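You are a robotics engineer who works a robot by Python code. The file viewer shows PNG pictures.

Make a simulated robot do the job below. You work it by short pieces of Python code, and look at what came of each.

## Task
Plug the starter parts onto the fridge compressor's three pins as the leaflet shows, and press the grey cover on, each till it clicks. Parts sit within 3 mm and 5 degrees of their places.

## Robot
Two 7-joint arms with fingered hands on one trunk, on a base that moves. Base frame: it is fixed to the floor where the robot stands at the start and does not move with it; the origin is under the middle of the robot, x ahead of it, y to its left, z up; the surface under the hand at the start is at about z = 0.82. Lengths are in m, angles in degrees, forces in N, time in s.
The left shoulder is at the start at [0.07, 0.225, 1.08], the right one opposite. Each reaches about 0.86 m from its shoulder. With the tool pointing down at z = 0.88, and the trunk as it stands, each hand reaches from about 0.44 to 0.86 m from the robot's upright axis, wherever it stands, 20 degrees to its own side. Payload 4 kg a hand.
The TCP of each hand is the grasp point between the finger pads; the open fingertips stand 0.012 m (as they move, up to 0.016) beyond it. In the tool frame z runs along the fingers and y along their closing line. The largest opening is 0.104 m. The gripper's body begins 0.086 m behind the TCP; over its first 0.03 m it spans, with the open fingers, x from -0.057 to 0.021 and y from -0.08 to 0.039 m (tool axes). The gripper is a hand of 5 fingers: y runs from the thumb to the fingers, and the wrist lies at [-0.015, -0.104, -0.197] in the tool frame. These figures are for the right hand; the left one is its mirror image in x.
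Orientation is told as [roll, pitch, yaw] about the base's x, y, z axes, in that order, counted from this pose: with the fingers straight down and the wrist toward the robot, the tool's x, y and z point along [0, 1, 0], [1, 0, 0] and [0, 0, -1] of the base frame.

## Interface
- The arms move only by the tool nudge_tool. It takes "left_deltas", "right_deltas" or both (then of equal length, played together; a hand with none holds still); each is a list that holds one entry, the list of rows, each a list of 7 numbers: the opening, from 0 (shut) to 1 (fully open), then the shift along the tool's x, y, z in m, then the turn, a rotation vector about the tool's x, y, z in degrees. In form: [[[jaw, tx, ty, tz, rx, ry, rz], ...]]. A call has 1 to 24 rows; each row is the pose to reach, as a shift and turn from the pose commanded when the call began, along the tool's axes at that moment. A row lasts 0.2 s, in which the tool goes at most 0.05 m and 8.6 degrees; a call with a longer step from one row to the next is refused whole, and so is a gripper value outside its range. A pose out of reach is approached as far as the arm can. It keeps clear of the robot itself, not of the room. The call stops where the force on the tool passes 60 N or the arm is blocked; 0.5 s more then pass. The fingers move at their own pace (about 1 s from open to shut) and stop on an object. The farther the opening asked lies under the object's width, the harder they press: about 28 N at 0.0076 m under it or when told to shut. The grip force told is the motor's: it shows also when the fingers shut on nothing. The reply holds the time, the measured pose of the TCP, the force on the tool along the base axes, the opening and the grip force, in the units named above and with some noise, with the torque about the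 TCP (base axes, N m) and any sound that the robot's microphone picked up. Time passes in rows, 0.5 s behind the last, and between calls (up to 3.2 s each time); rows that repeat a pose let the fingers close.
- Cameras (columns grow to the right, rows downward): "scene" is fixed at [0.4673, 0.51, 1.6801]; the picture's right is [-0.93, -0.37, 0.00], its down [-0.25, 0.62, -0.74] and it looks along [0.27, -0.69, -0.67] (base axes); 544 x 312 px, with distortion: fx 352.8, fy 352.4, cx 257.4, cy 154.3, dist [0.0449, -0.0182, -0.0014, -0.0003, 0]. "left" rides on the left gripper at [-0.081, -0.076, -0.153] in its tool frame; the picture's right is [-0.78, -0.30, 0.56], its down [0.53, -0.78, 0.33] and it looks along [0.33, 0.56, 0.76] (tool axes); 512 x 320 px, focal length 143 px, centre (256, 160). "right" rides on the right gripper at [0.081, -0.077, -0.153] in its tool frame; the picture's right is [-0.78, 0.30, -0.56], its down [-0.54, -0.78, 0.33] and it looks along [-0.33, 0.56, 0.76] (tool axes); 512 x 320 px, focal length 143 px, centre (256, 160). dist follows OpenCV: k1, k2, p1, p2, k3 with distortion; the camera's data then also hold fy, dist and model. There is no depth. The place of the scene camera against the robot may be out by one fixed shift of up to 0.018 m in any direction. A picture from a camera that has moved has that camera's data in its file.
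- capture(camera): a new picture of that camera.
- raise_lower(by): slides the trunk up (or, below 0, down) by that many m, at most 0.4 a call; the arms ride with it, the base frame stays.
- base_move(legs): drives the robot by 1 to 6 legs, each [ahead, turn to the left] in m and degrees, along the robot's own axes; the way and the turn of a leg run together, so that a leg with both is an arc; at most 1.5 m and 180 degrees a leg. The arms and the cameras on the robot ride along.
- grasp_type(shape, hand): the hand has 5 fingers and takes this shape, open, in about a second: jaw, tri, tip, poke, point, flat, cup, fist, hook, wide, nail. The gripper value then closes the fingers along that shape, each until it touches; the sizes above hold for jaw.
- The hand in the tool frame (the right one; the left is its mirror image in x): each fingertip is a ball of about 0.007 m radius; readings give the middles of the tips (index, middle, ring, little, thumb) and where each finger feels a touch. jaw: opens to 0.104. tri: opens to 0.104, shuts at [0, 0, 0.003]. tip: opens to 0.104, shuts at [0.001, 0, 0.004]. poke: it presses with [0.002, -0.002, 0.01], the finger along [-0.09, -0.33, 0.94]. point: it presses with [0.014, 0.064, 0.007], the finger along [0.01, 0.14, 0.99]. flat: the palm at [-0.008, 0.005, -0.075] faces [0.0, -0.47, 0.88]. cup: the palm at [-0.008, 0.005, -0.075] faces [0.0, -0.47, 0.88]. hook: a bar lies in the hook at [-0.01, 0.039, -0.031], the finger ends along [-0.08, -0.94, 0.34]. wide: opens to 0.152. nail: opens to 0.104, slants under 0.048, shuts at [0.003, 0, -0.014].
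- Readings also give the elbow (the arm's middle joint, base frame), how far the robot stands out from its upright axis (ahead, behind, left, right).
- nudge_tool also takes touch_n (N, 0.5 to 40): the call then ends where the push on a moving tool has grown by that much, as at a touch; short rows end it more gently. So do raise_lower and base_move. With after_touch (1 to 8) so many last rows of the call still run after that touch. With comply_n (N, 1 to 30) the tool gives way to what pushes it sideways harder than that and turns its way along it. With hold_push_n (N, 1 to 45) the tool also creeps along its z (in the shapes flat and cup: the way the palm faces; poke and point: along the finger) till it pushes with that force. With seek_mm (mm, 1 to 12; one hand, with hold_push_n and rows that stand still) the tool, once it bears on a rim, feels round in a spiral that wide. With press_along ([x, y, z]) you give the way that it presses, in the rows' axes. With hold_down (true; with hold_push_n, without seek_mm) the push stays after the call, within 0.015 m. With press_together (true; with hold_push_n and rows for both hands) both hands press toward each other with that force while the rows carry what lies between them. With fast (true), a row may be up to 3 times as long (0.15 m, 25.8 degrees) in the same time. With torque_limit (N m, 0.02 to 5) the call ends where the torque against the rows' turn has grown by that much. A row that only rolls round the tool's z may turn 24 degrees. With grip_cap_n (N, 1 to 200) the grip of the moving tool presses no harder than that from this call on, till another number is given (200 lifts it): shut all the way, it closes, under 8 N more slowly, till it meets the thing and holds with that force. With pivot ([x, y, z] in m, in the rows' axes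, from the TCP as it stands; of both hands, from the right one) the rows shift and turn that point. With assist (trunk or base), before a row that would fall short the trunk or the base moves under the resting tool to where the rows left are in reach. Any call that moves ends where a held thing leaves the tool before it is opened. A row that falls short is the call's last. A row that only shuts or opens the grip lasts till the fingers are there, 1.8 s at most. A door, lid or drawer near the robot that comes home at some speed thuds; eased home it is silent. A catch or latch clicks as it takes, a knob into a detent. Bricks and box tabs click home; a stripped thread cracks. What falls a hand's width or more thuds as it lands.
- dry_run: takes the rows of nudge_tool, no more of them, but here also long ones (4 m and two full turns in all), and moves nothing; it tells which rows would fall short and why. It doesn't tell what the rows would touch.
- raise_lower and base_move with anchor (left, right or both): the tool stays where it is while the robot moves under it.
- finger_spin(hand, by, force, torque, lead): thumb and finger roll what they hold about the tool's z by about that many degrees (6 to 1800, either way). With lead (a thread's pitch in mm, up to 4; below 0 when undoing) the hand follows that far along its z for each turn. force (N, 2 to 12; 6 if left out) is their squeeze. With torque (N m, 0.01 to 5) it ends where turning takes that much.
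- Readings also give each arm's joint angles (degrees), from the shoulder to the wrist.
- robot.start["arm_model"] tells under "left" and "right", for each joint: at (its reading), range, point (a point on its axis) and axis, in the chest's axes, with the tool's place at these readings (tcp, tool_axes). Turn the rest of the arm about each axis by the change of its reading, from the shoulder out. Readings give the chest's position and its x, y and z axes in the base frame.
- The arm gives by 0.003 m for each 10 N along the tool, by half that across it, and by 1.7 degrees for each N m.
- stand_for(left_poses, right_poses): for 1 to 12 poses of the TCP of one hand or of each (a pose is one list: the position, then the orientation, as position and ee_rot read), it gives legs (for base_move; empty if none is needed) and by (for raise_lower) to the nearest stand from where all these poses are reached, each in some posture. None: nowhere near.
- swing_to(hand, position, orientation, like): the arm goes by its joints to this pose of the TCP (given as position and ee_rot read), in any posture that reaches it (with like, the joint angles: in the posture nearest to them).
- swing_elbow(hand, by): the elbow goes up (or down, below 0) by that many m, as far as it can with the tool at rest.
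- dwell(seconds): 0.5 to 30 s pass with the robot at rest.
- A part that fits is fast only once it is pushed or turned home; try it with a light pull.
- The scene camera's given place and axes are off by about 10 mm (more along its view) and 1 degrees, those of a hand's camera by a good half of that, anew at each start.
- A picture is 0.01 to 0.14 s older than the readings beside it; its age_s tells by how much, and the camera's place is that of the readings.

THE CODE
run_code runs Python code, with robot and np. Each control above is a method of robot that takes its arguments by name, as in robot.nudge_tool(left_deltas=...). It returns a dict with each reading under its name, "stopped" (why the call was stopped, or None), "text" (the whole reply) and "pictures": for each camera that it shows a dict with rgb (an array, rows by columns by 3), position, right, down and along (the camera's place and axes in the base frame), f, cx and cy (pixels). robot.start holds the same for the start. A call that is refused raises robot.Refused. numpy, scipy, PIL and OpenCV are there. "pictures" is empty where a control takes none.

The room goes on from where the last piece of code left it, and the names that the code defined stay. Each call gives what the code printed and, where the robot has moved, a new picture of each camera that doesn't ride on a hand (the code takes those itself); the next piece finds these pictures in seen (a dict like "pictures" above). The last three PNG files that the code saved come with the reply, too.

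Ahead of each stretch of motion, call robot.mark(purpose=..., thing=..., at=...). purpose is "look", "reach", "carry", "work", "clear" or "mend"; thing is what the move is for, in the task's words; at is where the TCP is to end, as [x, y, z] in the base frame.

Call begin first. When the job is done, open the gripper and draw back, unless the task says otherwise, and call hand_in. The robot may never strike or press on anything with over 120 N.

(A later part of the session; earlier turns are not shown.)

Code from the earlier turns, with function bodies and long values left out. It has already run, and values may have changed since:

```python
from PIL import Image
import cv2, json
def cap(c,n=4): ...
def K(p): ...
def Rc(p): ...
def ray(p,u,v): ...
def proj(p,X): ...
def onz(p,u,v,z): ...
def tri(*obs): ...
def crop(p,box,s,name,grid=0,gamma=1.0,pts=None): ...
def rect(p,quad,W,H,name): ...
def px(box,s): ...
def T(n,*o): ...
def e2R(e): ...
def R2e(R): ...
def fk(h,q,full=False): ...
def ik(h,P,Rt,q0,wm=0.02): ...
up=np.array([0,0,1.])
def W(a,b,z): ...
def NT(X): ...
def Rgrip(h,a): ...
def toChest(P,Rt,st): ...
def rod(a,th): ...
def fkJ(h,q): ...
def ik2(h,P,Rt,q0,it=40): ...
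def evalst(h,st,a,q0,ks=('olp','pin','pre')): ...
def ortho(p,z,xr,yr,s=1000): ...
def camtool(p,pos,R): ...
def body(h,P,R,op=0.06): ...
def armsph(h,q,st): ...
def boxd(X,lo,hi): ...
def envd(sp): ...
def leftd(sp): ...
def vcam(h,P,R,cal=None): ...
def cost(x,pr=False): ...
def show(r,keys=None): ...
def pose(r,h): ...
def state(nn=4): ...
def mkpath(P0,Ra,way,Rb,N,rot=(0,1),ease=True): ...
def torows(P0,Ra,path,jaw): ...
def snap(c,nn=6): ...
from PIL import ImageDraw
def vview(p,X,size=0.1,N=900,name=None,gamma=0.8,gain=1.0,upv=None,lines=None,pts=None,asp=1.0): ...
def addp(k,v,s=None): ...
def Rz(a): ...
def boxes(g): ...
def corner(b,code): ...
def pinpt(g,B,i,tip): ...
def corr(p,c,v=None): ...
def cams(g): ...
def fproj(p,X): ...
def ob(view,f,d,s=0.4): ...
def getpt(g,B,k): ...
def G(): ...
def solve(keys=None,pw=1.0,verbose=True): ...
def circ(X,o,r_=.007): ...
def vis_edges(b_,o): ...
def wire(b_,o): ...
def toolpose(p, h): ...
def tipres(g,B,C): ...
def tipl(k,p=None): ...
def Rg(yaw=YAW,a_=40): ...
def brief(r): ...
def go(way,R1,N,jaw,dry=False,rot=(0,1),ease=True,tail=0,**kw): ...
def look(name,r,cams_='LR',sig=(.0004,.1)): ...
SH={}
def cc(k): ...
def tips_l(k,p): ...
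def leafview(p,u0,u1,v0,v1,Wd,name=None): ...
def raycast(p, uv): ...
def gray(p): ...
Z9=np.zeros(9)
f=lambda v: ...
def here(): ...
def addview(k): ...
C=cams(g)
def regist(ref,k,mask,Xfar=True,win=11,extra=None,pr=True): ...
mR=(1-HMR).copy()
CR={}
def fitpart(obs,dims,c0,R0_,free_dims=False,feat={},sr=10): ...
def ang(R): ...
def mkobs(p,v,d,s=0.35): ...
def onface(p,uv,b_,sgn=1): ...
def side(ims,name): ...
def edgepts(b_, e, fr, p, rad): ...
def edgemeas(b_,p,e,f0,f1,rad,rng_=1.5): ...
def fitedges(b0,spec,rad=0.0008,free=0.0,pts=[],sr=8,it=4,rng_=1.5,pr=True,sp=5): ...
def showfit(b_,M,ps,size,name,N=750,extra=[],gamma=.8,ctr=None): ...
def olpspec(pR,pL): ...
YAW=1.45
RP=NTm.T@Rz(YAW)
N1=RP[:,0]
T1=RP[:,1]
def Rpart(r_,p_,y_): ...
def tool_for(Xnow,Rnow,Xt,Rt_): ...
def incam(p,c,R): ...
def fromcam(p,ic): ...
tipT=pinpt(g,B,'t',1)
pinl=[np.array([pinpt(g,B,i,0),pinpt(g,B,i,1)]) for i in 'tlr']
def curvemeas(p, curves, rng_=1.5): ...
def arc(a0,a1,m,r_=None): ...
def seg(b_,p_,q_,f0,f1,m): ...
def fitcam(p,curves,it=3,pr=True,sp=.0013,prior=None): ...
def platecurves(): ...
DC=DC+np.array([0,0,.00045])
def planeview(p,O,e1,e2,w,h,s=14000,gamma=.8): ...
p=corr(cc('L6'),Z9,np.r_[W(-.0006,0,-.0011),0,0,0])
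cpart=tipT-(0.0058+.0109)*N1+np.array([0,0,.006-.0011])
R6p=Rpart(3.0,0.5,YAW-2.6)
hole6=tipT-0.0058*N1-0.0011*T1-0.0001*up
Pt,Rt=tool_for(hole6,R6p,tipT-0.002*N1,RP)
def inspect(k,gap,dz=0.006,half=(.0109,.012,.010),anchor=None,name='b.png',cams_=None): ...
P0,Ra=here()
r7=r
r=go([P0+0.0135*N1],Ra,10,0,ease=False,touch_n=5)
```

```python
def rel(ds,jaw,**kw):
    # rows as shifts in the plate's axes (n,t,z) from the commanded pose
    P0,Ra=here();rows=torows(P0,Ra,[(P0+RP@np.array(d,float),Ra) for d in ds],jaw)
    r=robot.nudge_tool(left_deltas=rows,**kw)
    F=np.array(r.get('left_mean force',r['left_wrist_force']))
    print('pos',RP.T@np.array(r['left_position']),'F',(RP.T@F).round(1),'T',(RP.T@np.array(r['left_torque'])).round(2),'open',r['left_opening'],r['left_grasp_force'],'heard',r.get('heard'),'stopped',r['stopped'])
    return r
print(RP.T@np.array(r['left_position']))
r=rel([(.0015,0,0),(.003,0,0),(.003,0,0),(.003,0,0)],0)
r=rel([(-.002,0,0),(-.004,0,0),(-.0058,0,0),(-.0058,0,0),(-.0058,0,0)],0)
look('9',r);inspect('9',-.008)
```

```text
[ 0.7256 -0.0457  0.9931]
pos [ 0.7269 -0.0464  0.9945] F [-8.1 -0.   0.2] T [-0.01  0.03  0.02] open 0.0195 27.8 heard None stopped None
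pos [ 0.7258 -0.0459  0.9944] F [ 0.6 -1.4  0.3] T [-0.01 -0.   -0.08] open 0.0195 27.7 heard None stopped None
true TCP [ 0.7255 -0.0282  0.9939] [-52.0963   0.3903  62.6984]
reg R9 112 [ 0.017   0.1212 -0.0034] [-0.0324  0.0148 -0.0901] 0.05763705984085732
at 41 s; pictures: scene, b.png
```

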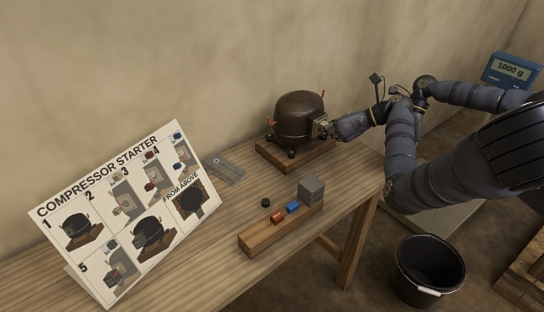

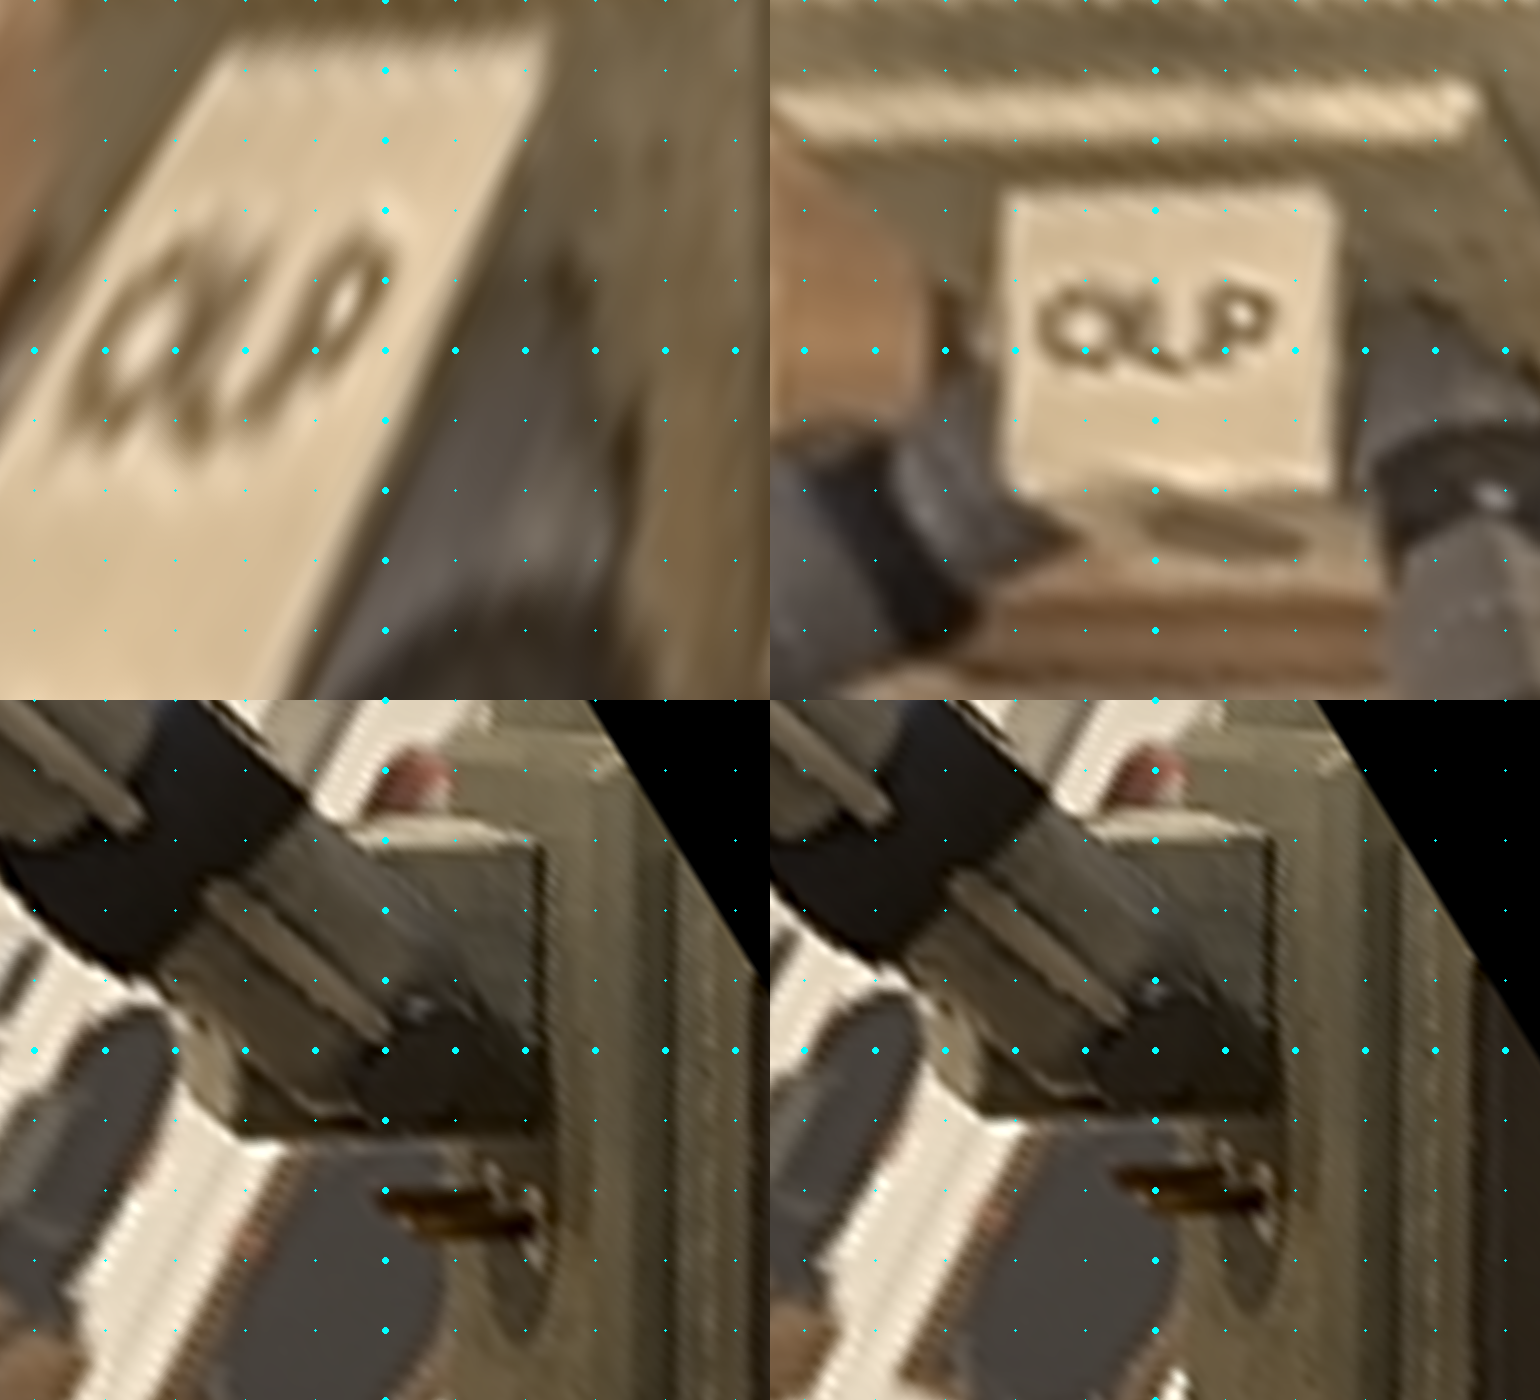

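```python
r=rel([(-.0013,0,0),(-.0026,0,0),(-.0026,0,0),(-.0026,0,0)],0)
look('10',r);inspect('10',-.008)
```

```text
pos [ 0.7219 -0.0459  0.993 ] F [ 0.9 -2.2 -0.2] T [ 0.01  0.03 -0.05] open 0.0195 28.4 heard pop stopped None
true TCP [ 0.7237 -0.028   0.9933] [-51.98     0.5956  62.6914]
reg R10 112 [-0.0592  0.1659  0.055 ] [-0.0246  0.0227 -0.0918] 0.06380724596051834
at 42 s; pictures: scene, b.png
```

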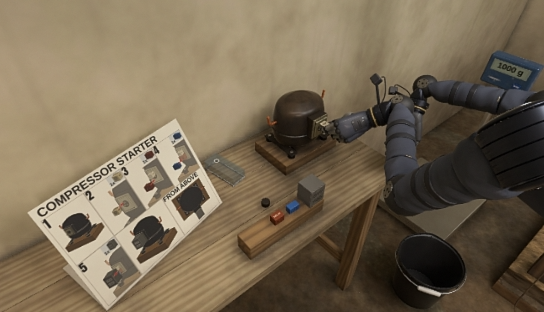

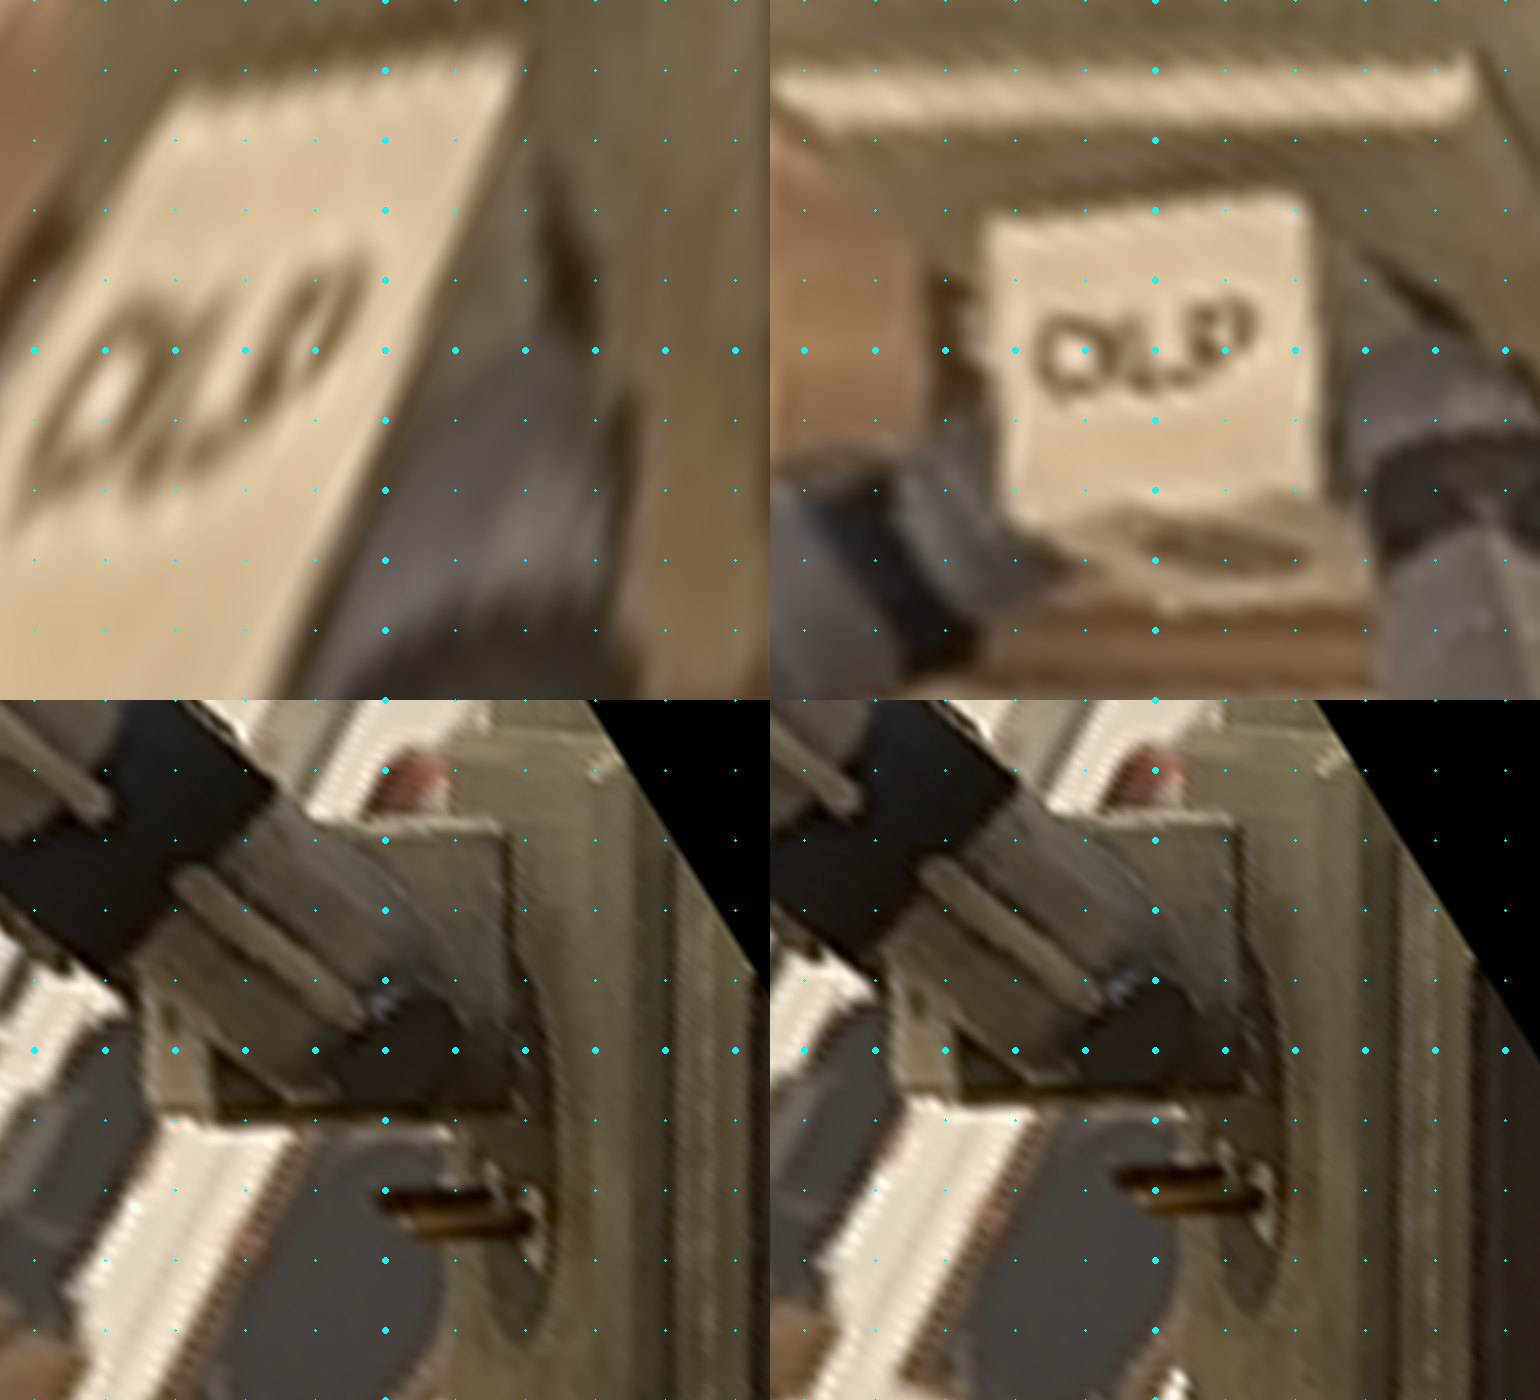

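```python
robot.mark(purpose='mend',thing='cream overload protector (OLP): draw clear and press home again',at=list(here()[0]-0.0085*N1))
r=rel([(-.002,-.0007,0),(-.0045,-.0009,0),(-.007,-.0009,0),(-.0085,-.0009,0)],0,grip_cap_n=16);print(r['left_fingertips'][0],r['left_fingertips'][4])
look('11',r);inspect('11',.002)
side([crop(SH[k],(238,168,278,212),14,None,grid=5) for k in ('L5','L7','L11')],'a.png')
```

```text
pos [ 0.7137 -0.0451  0.9946] F [-0.4 -0.  -0.1] T [-0.   -0.04 -0.01] open 0.0213 16.4 heard None stopped None
[-0.0012, 0.0165, 0.0033] [-0.0004, -0.0172, 0.0021]
true TCP [ 0.7147 -0.0275  0.9941] [-52.027    0.5203  62.7535]
reg R11 131 [0.1102 0.5254 0.0008] [-0.0506 -0.0091 -0.0992] 0.040499751711450926
at 43 s; pictures: scene, b.png, a.png
```

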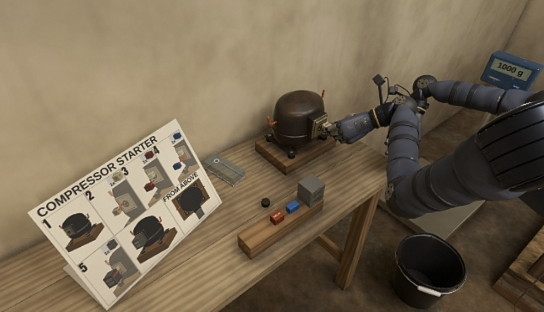

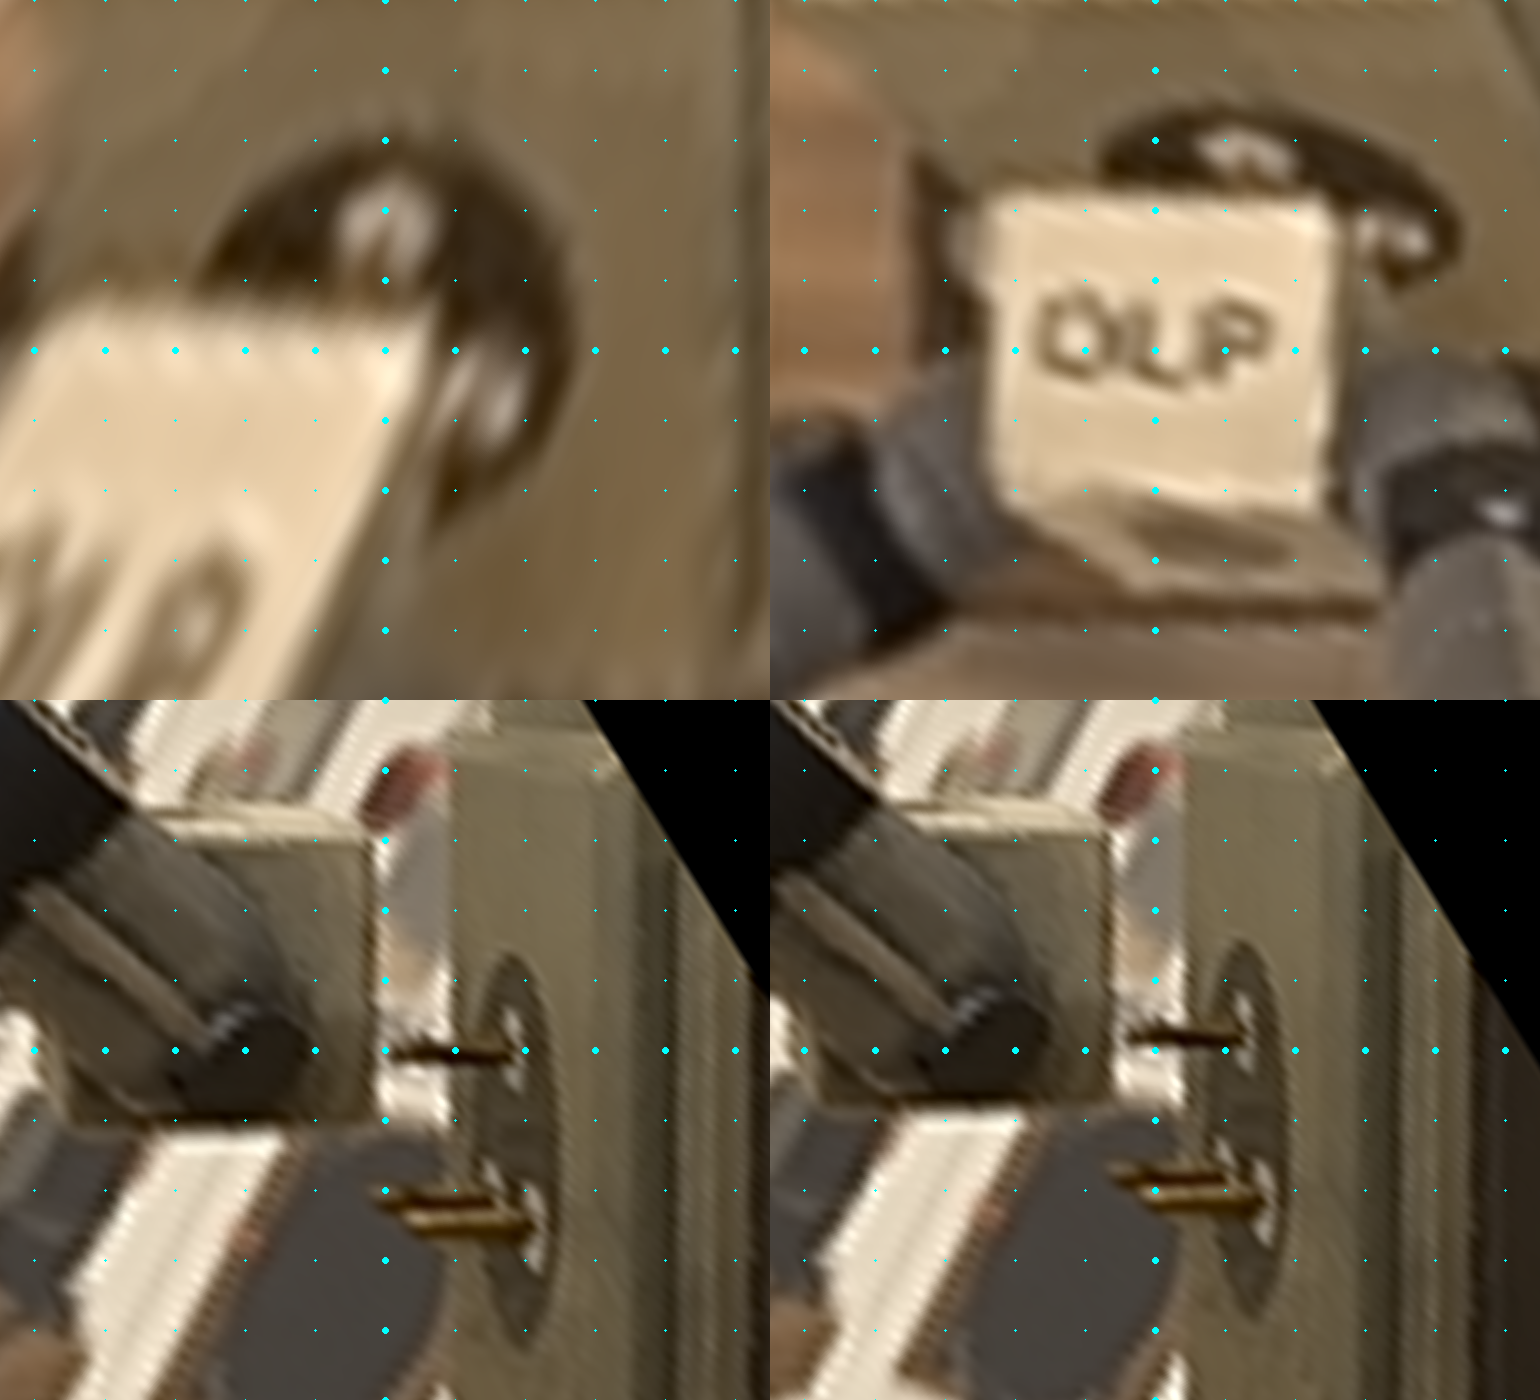

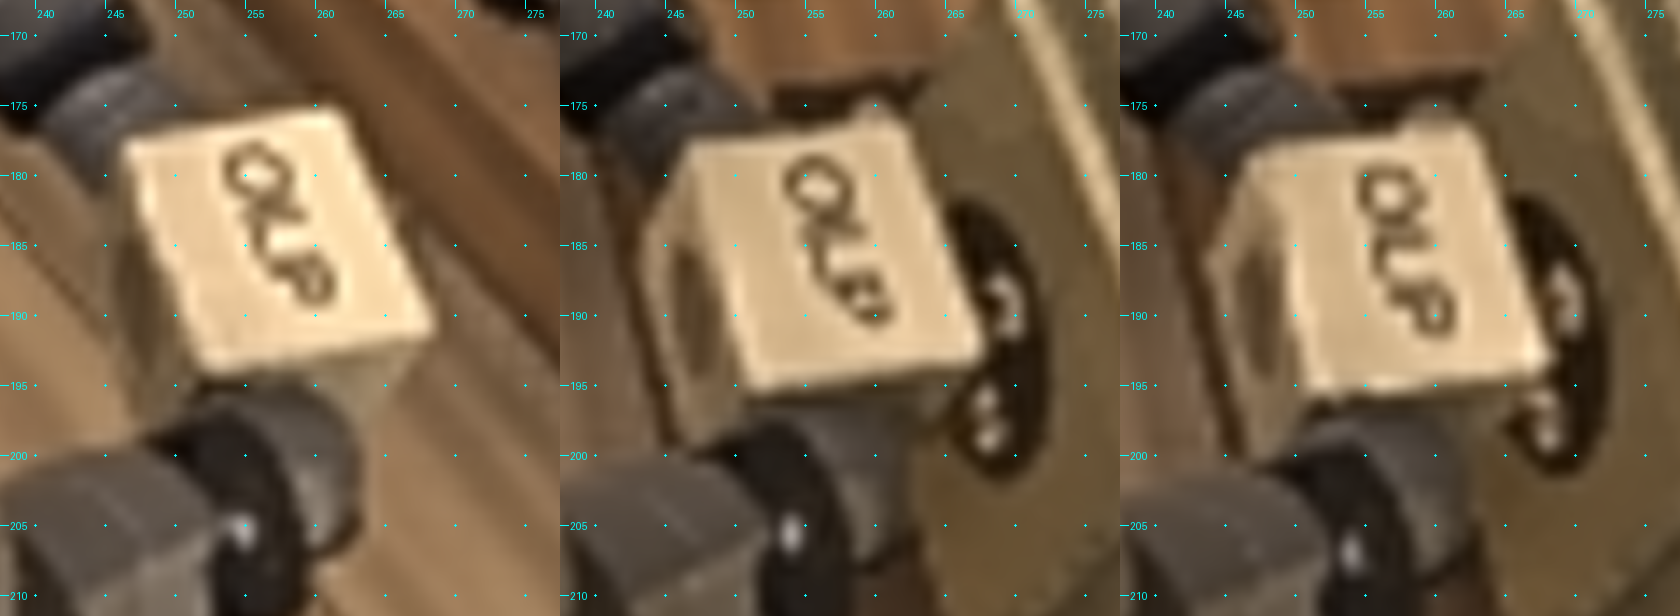

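```python
def pushrows(hole,Rnow,shift,dists,jaw=0,**kw):
    # square the part up about 'hole' in the first row, then go along the pins
    P0,Ra=here();Pt,Rt=tool_for(hole,Rnow,hole+RP@np.array(shift),RP)
    r=robot.nudge_tool(left_deltas=torows(P0,Ra,[(Pt+d*N1,Rt) for d in dists],jaw),**kw)
    F=np.array(r.get('left_mean force',r['left_wrist_force']))
    print('pos',RP.T@np.array(r['left_position']),'F',(RP.T@F).round(1),'T',(RP.T@np.array(r['left_torque'])).round(2),'open',r['left_opening'],r['left_grasp_force'],'heard',r.get('heard'),'stopped',r['stopped'])
    return r
robot.mark(purpose='work',thing='cream overload protector (OLP) onto the top pin',at=list(here()[0]+0.012*N1))
hole=here()[0]+W(.0165,0,-.0075)
r=pushrows(hole,Rpart(1.0,0,YAW-1.5),(0,.0005,-.0004),[.001,.0025,.004,.006,.008,.010,.012,.014,.016,.018,.020,.020,.020],touch_n=14)
look('12',r);inspect('12',-.0086)
```

```text
pos [ 0.7269 -0.0452  0.9934] F [-11.    1.    1.9] T [-0.03  0.03 -0.02] open 0.0224 16.2 heard snap stopped None
true TCP [ 0.728  -0.0269  0.9948] [-51.9635   1.2936  64.3291]
reg R12 98 [-0.4419  1.7125 -2.4485] [-0.222  -0.0026 -0.1284] 0.12842840514396414
at 46 s; pictures: scene, b.png
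```

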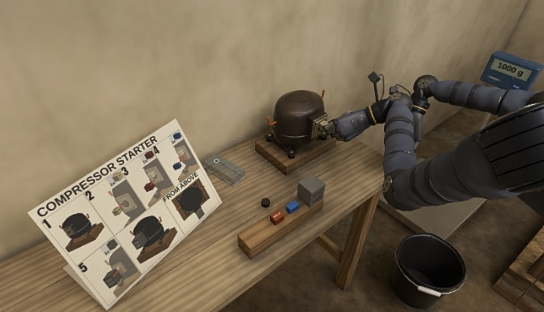

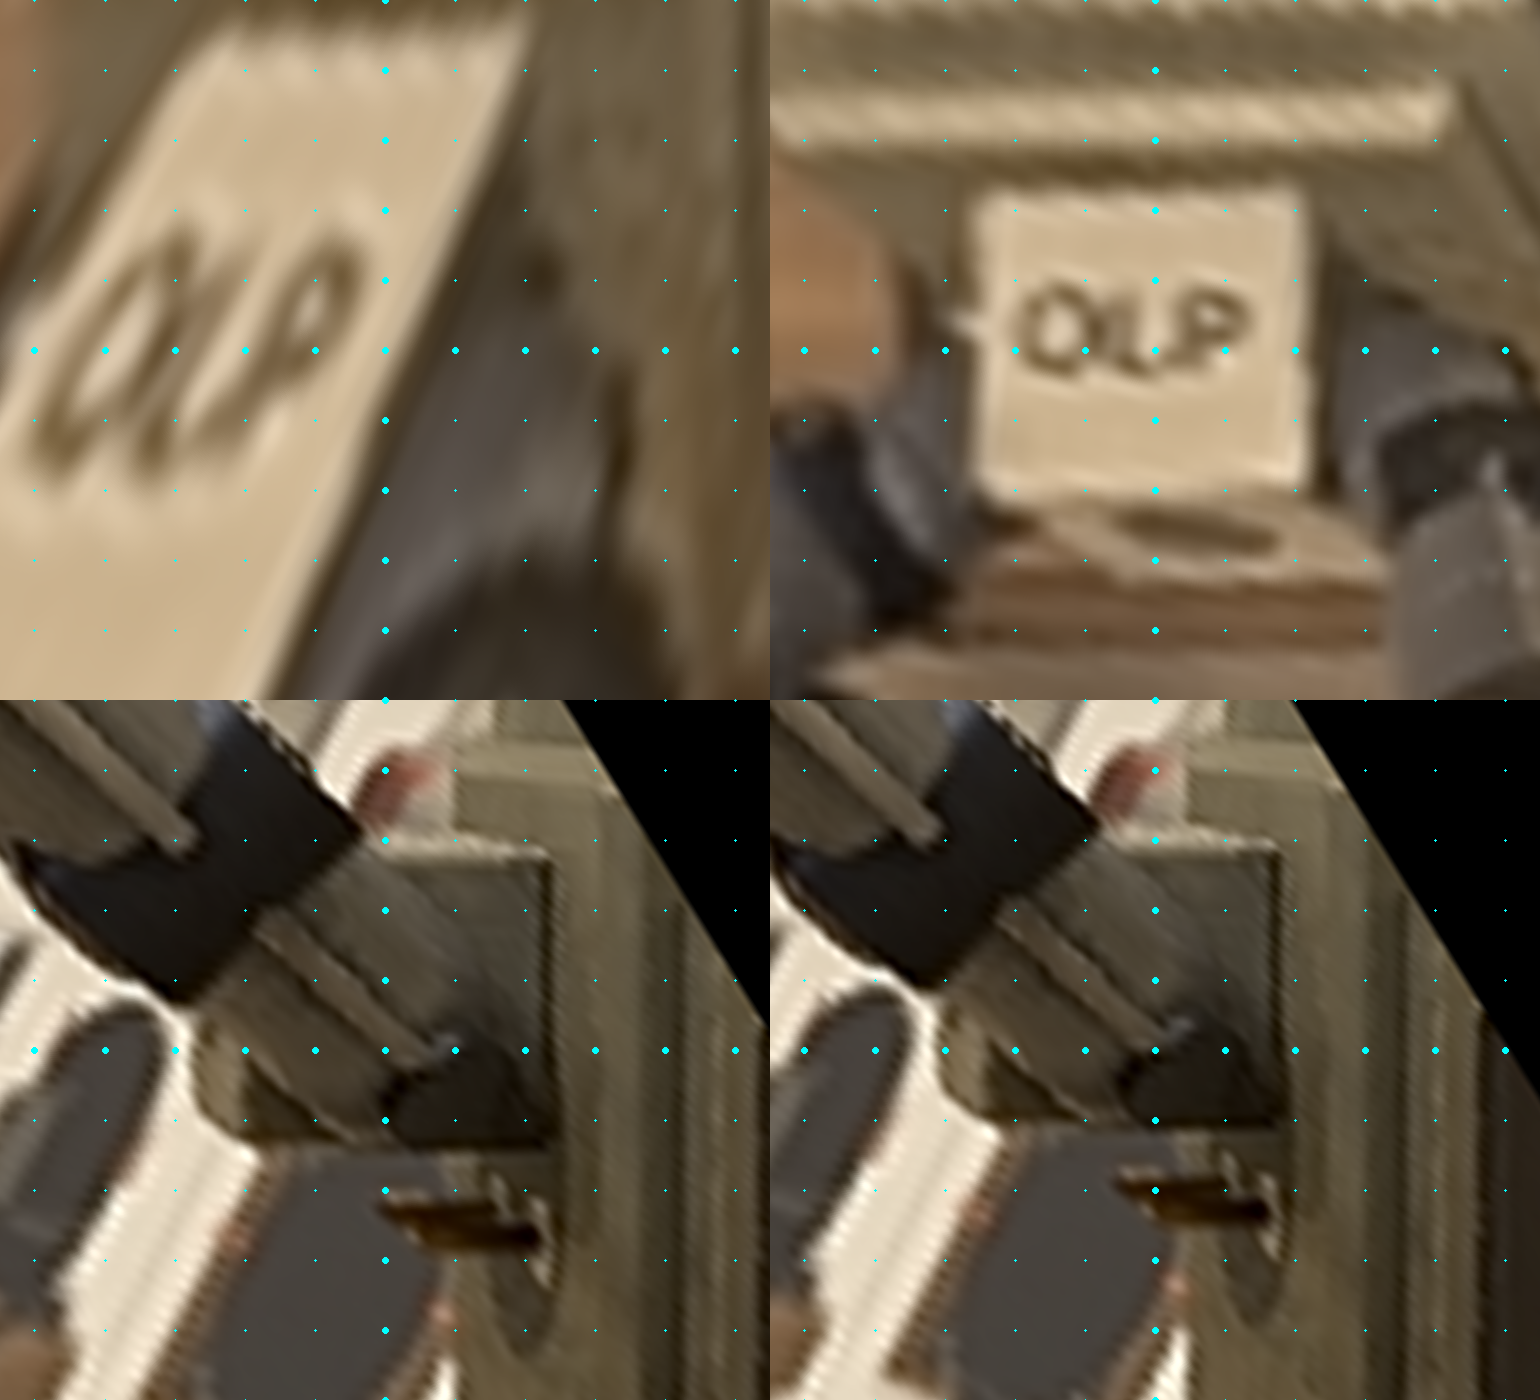

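```python
def Fn(r): return RP.T@np.array(r.get('left_mean force',r['left_wrist_force']))
r=rel([(-.003,.0002,.0003),(-.0058,.0004,.0006),(-.0058,.0004,.0006),(-.0058,.0004,.0006)],0)
F=Fn(r);d=np.clip((1.5-F[0])/1.9,0,2.5)*1e-3;print(d)
if d>0.0003 and r.get('heard') is None:
    s_=(-d,np.clip(F[1],-2,2)*0.3e-3,np.clip(F[2],-2,2)*0.3e-3);r=rel([s_,s_,s_,s_],0)
look('13',r);inspect('13',-.0086)
```

```text
pos [ 0.7264 -0.0464  0.9936] F [-3.6 -0.1  1.9] T [ 0.    0.   -0.04] open 0.0221 16.2 heard None stopped None
0.0025
pos [ 0.7257 -0.0462  0.9933] F [ 0.4 -0.9  0.3] T [ 0.03 -0.04 -0.07] open 0.0218 16.1 heard None stopped None
true TCP [ 0.7259 -0.0265  0.9936] [-52.187    1.1823  64.1136]
reg R13 118 [-0.2046  0.496   0.6968] [ 0.0901 -0.0012 -0.0389] 0.05499914754995672
at 48 s; pictures: scene, b.png
```

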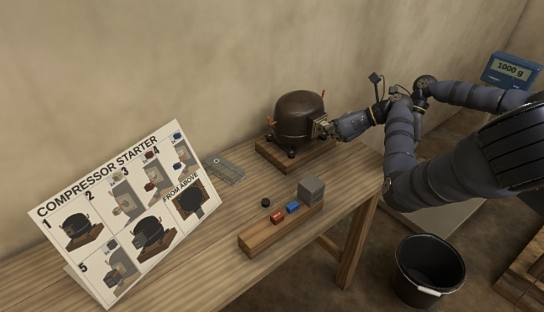

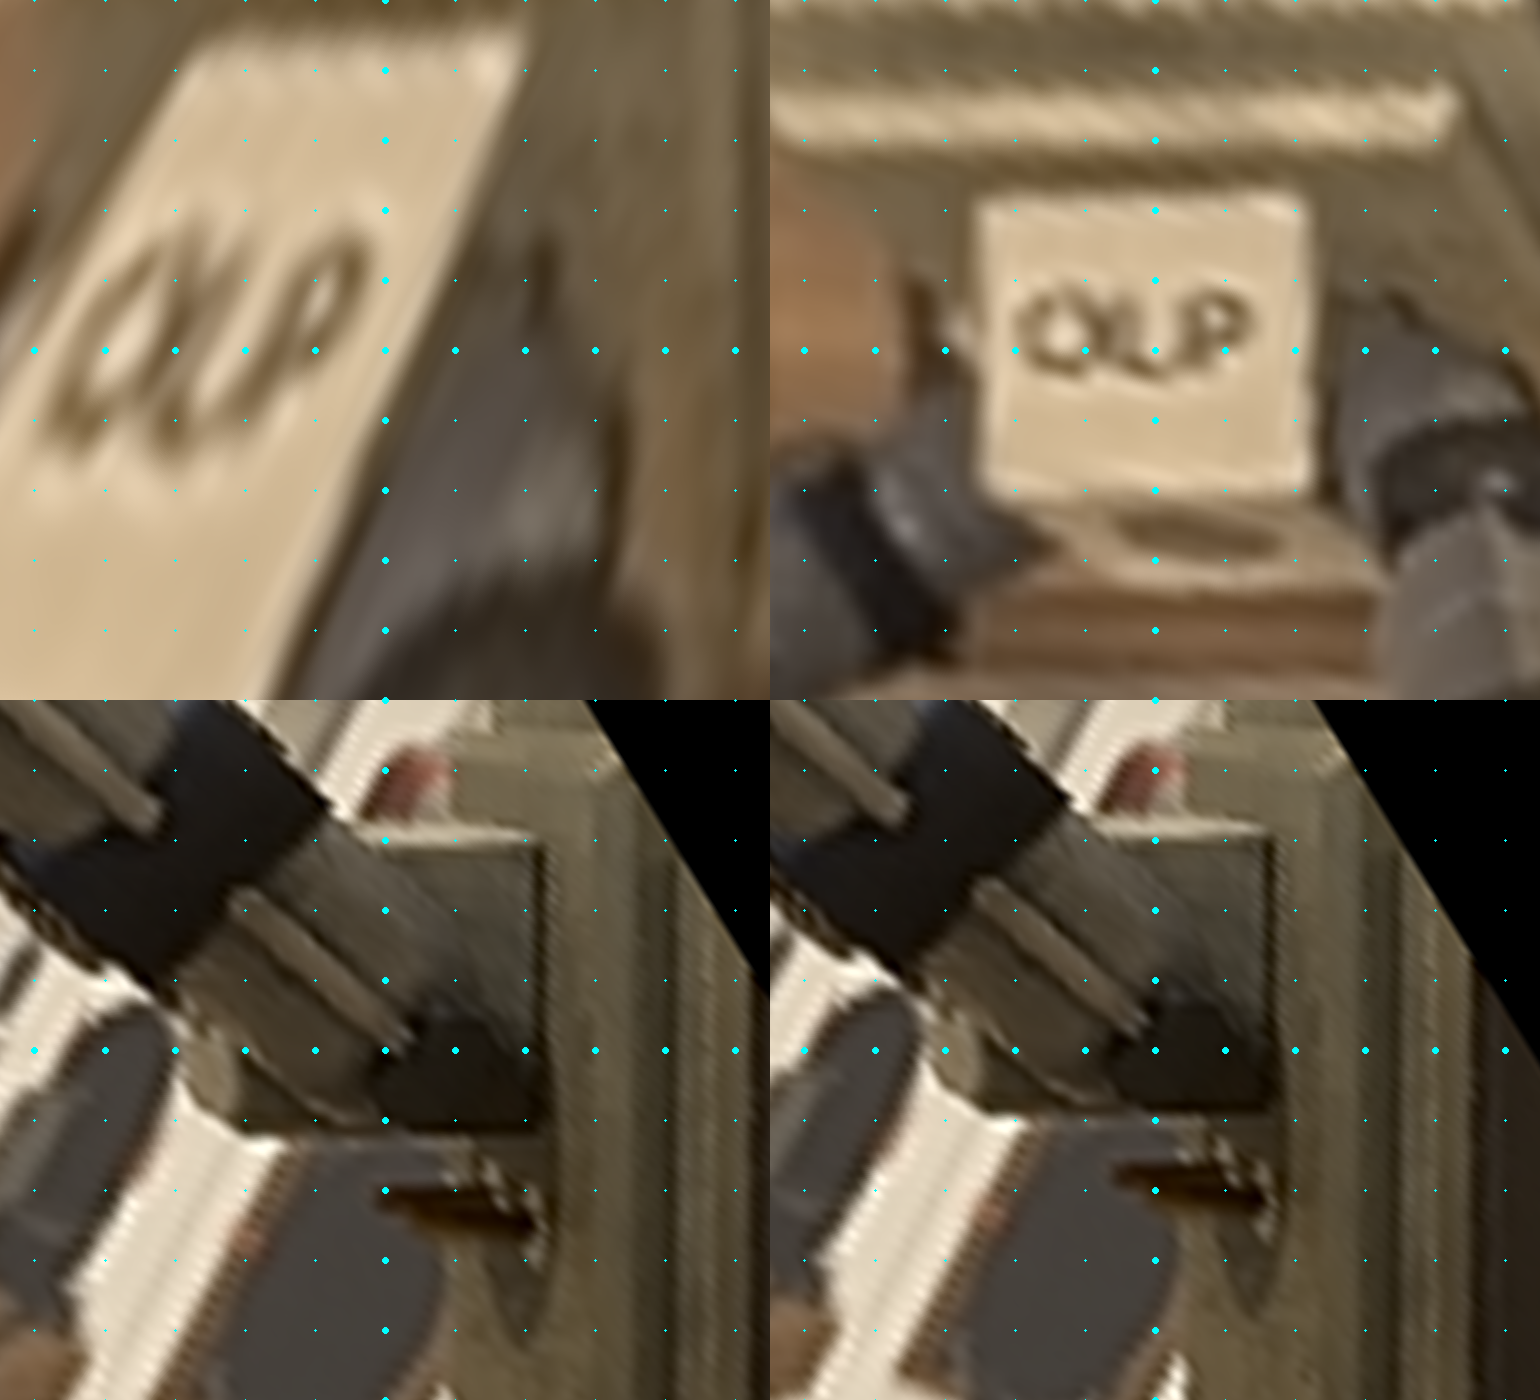

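```python
r=rel([(-.001,-.0002,0)]*4,0)
look('14',r);inspect('14',-.0086)
```

```text
pos [ 0.7248 -0.0457  0.9937] F [ 2.6 -0.8  1.8] T [ 0.01  0.03 -0.1 ] open 0.0215 16.1 heard None stopped None
true TCP [ 0.7256 -0.0265  0.9936] [-52.1394   1.1146  64.1178]
reg R14 113 [-0.4091 -0.2583  0.7792] [ 0.1115  0.0341 -0.0371] 0.056099547697670005
at 49 s; pictures: scene, b.png
```

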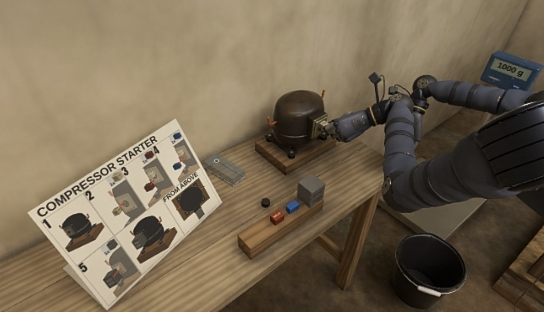

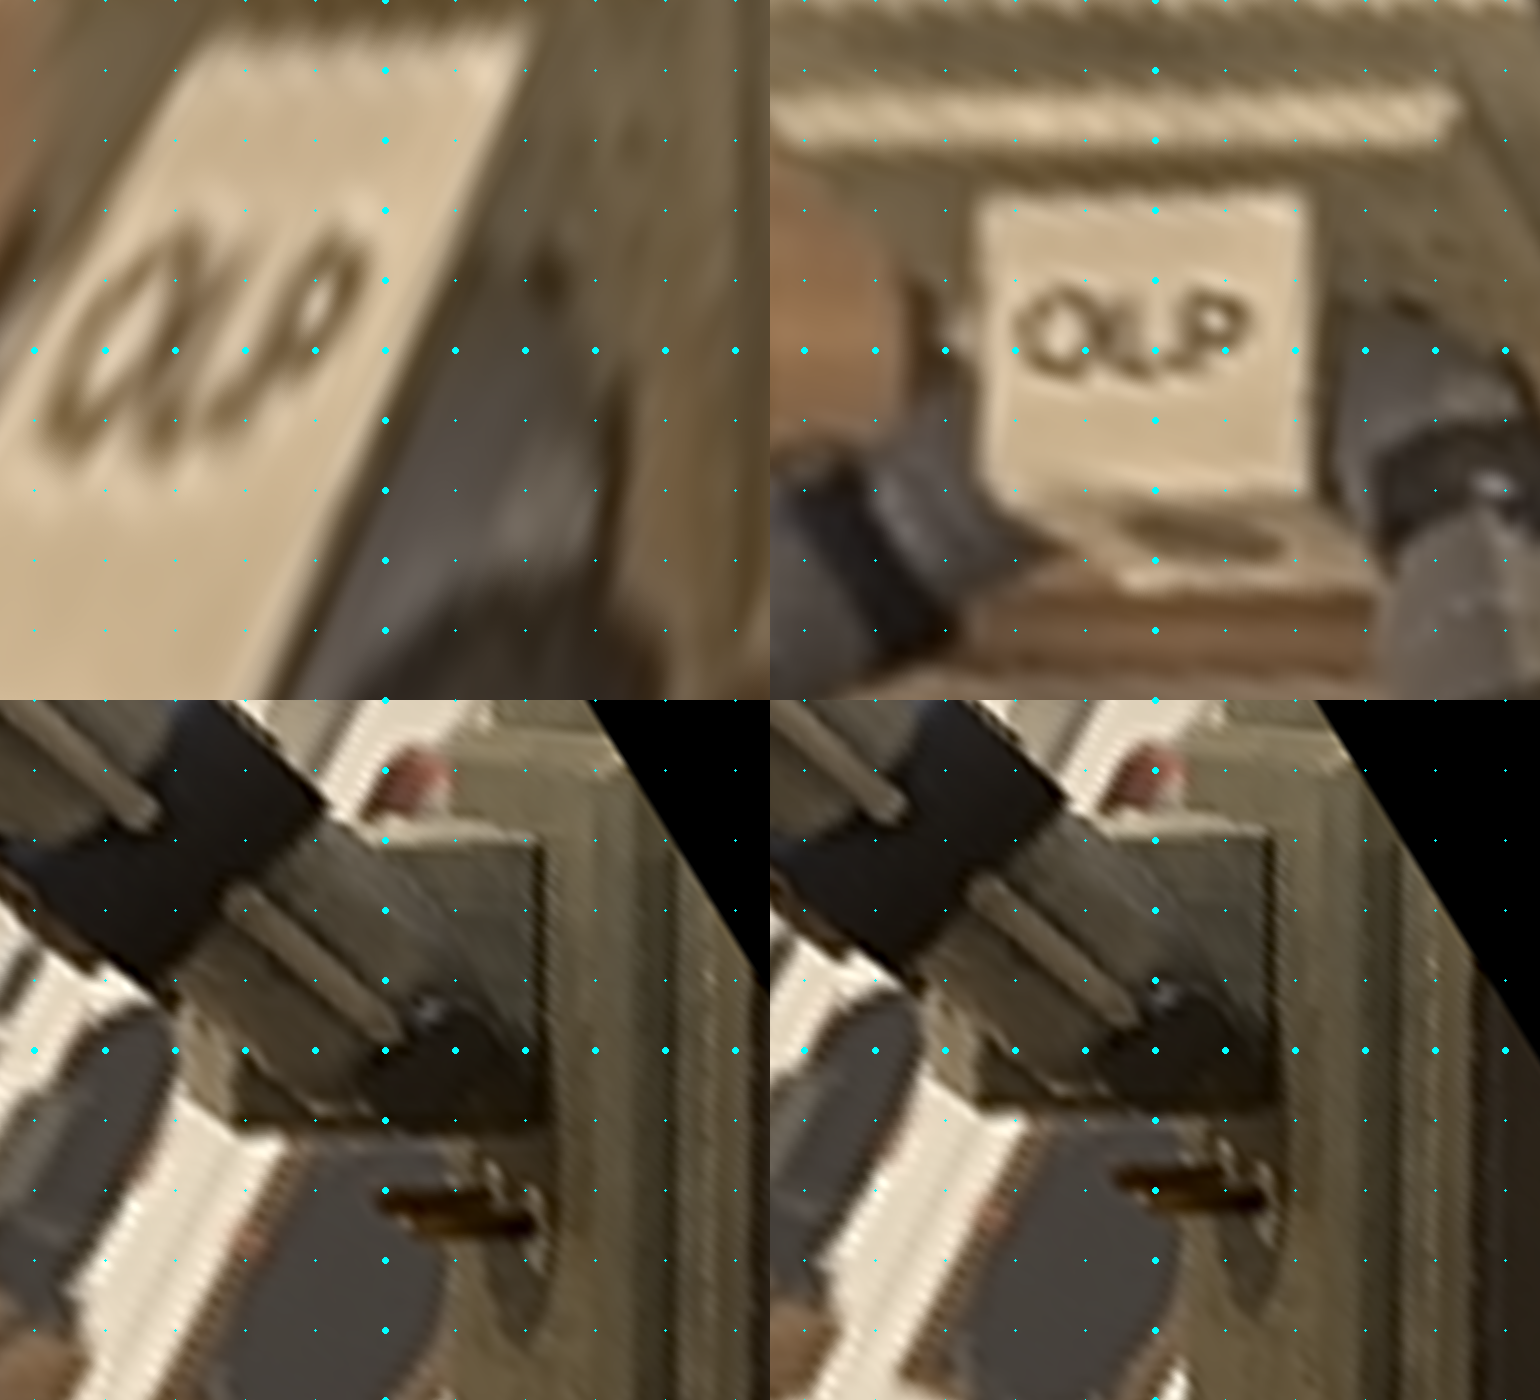

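```python
P0,Ra=here()
robot.mark(purpose='clear',thing='cream overload protector (OLP)',at=list(P0-0.04*N1))
r=rel([(.0013,0,.0003),(.0013,0,.0003),(.0013,0,.0003)],[.19,.3,.42])
g=G();B=boxes(g);ZS=g['zt'][0]+g['strip'][5]
PINCH=np.array([-0.0006,0.0,0.003])
Rrel=Rg(0.8);crel=B['rel'][0]-0.002*N1;crel[2]=ZS+0.014;Prel=crel-Rrel@PINCH
Ppre=Prel-0.035*Rrel[:,2]+0.001*T1
P0,Ra=here()
way=[P0-0.045*N1,W(.62,.03,1.0),W(.575,.16,.99),W(.565,.255,.945),Ppre]
robot.mark(purpose='reach',thing='red relay',at=list(Prel))
if r.get('heard') is None:
    r=go(way,Rrel,20,np.r_[np.full(8,.42),np.linspace(.42,.41,12)],rot=(0.15,0.9))
    look('15',r);inspect('15',-.0086)
    p=cc('L15');vview(p,crel,0.12,1100,'a.png',lines=tips_l('L15',p)+wire(B['rel'],p['position'])+wire(B['blu'],p['position']))
    CR['R15']=regist(C['R2'],'R15',mR);vview(CR['R15'],tipT,0.08,900,'b.png',gamma=.65,lines=pinl[1:])
```

```text
pos [ 0.7245 -0.0445  0.9941] F [-0.2  0.1  0.2] T [-0.01  0.03  0.02] open 0.0426 0.0 heard None stopped None
clock: 56.4
left_position: [0.6289, -0.0569, 0.9114]
left_ee_rot: [-49.8, 0.2, 60.7]
left_wrist_force: [0.7, -0.2, 1.0]
left_torque: [0.0, -0.01, 0.03]
left_opening: 0.0418
left_grasp_force: 0.0
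left_fingertips: [[-0.0002, 0.0295, 0.0037], [0.0089, -0.0036, -0.0477], [0.0256, -0.0075, -0.0553], [0.036, -0.0085, -0.062], [-0.0011, -0.0282, 0.0034]]
left_joint angles: [-24.1, 23.9, -7.1, 113.2, -40.7, -78.1, 151.6]
stopped: None
true TCP [0.5707 0.2705 0.914 ] [-49.8463   0.0233  60.657 ]
reg R15 161 [-0.0526  0.4256  0.7579] [ 0.0846 -0.0149 -0.0503] 0.030199757404901106
reg R15 161 [-0.0526  0.4256  0.7579] [ 0.0846 -0.0149 -0.0503] 0.030199757404901106
at 56 s; pictures: scene, a.png, b.png
```

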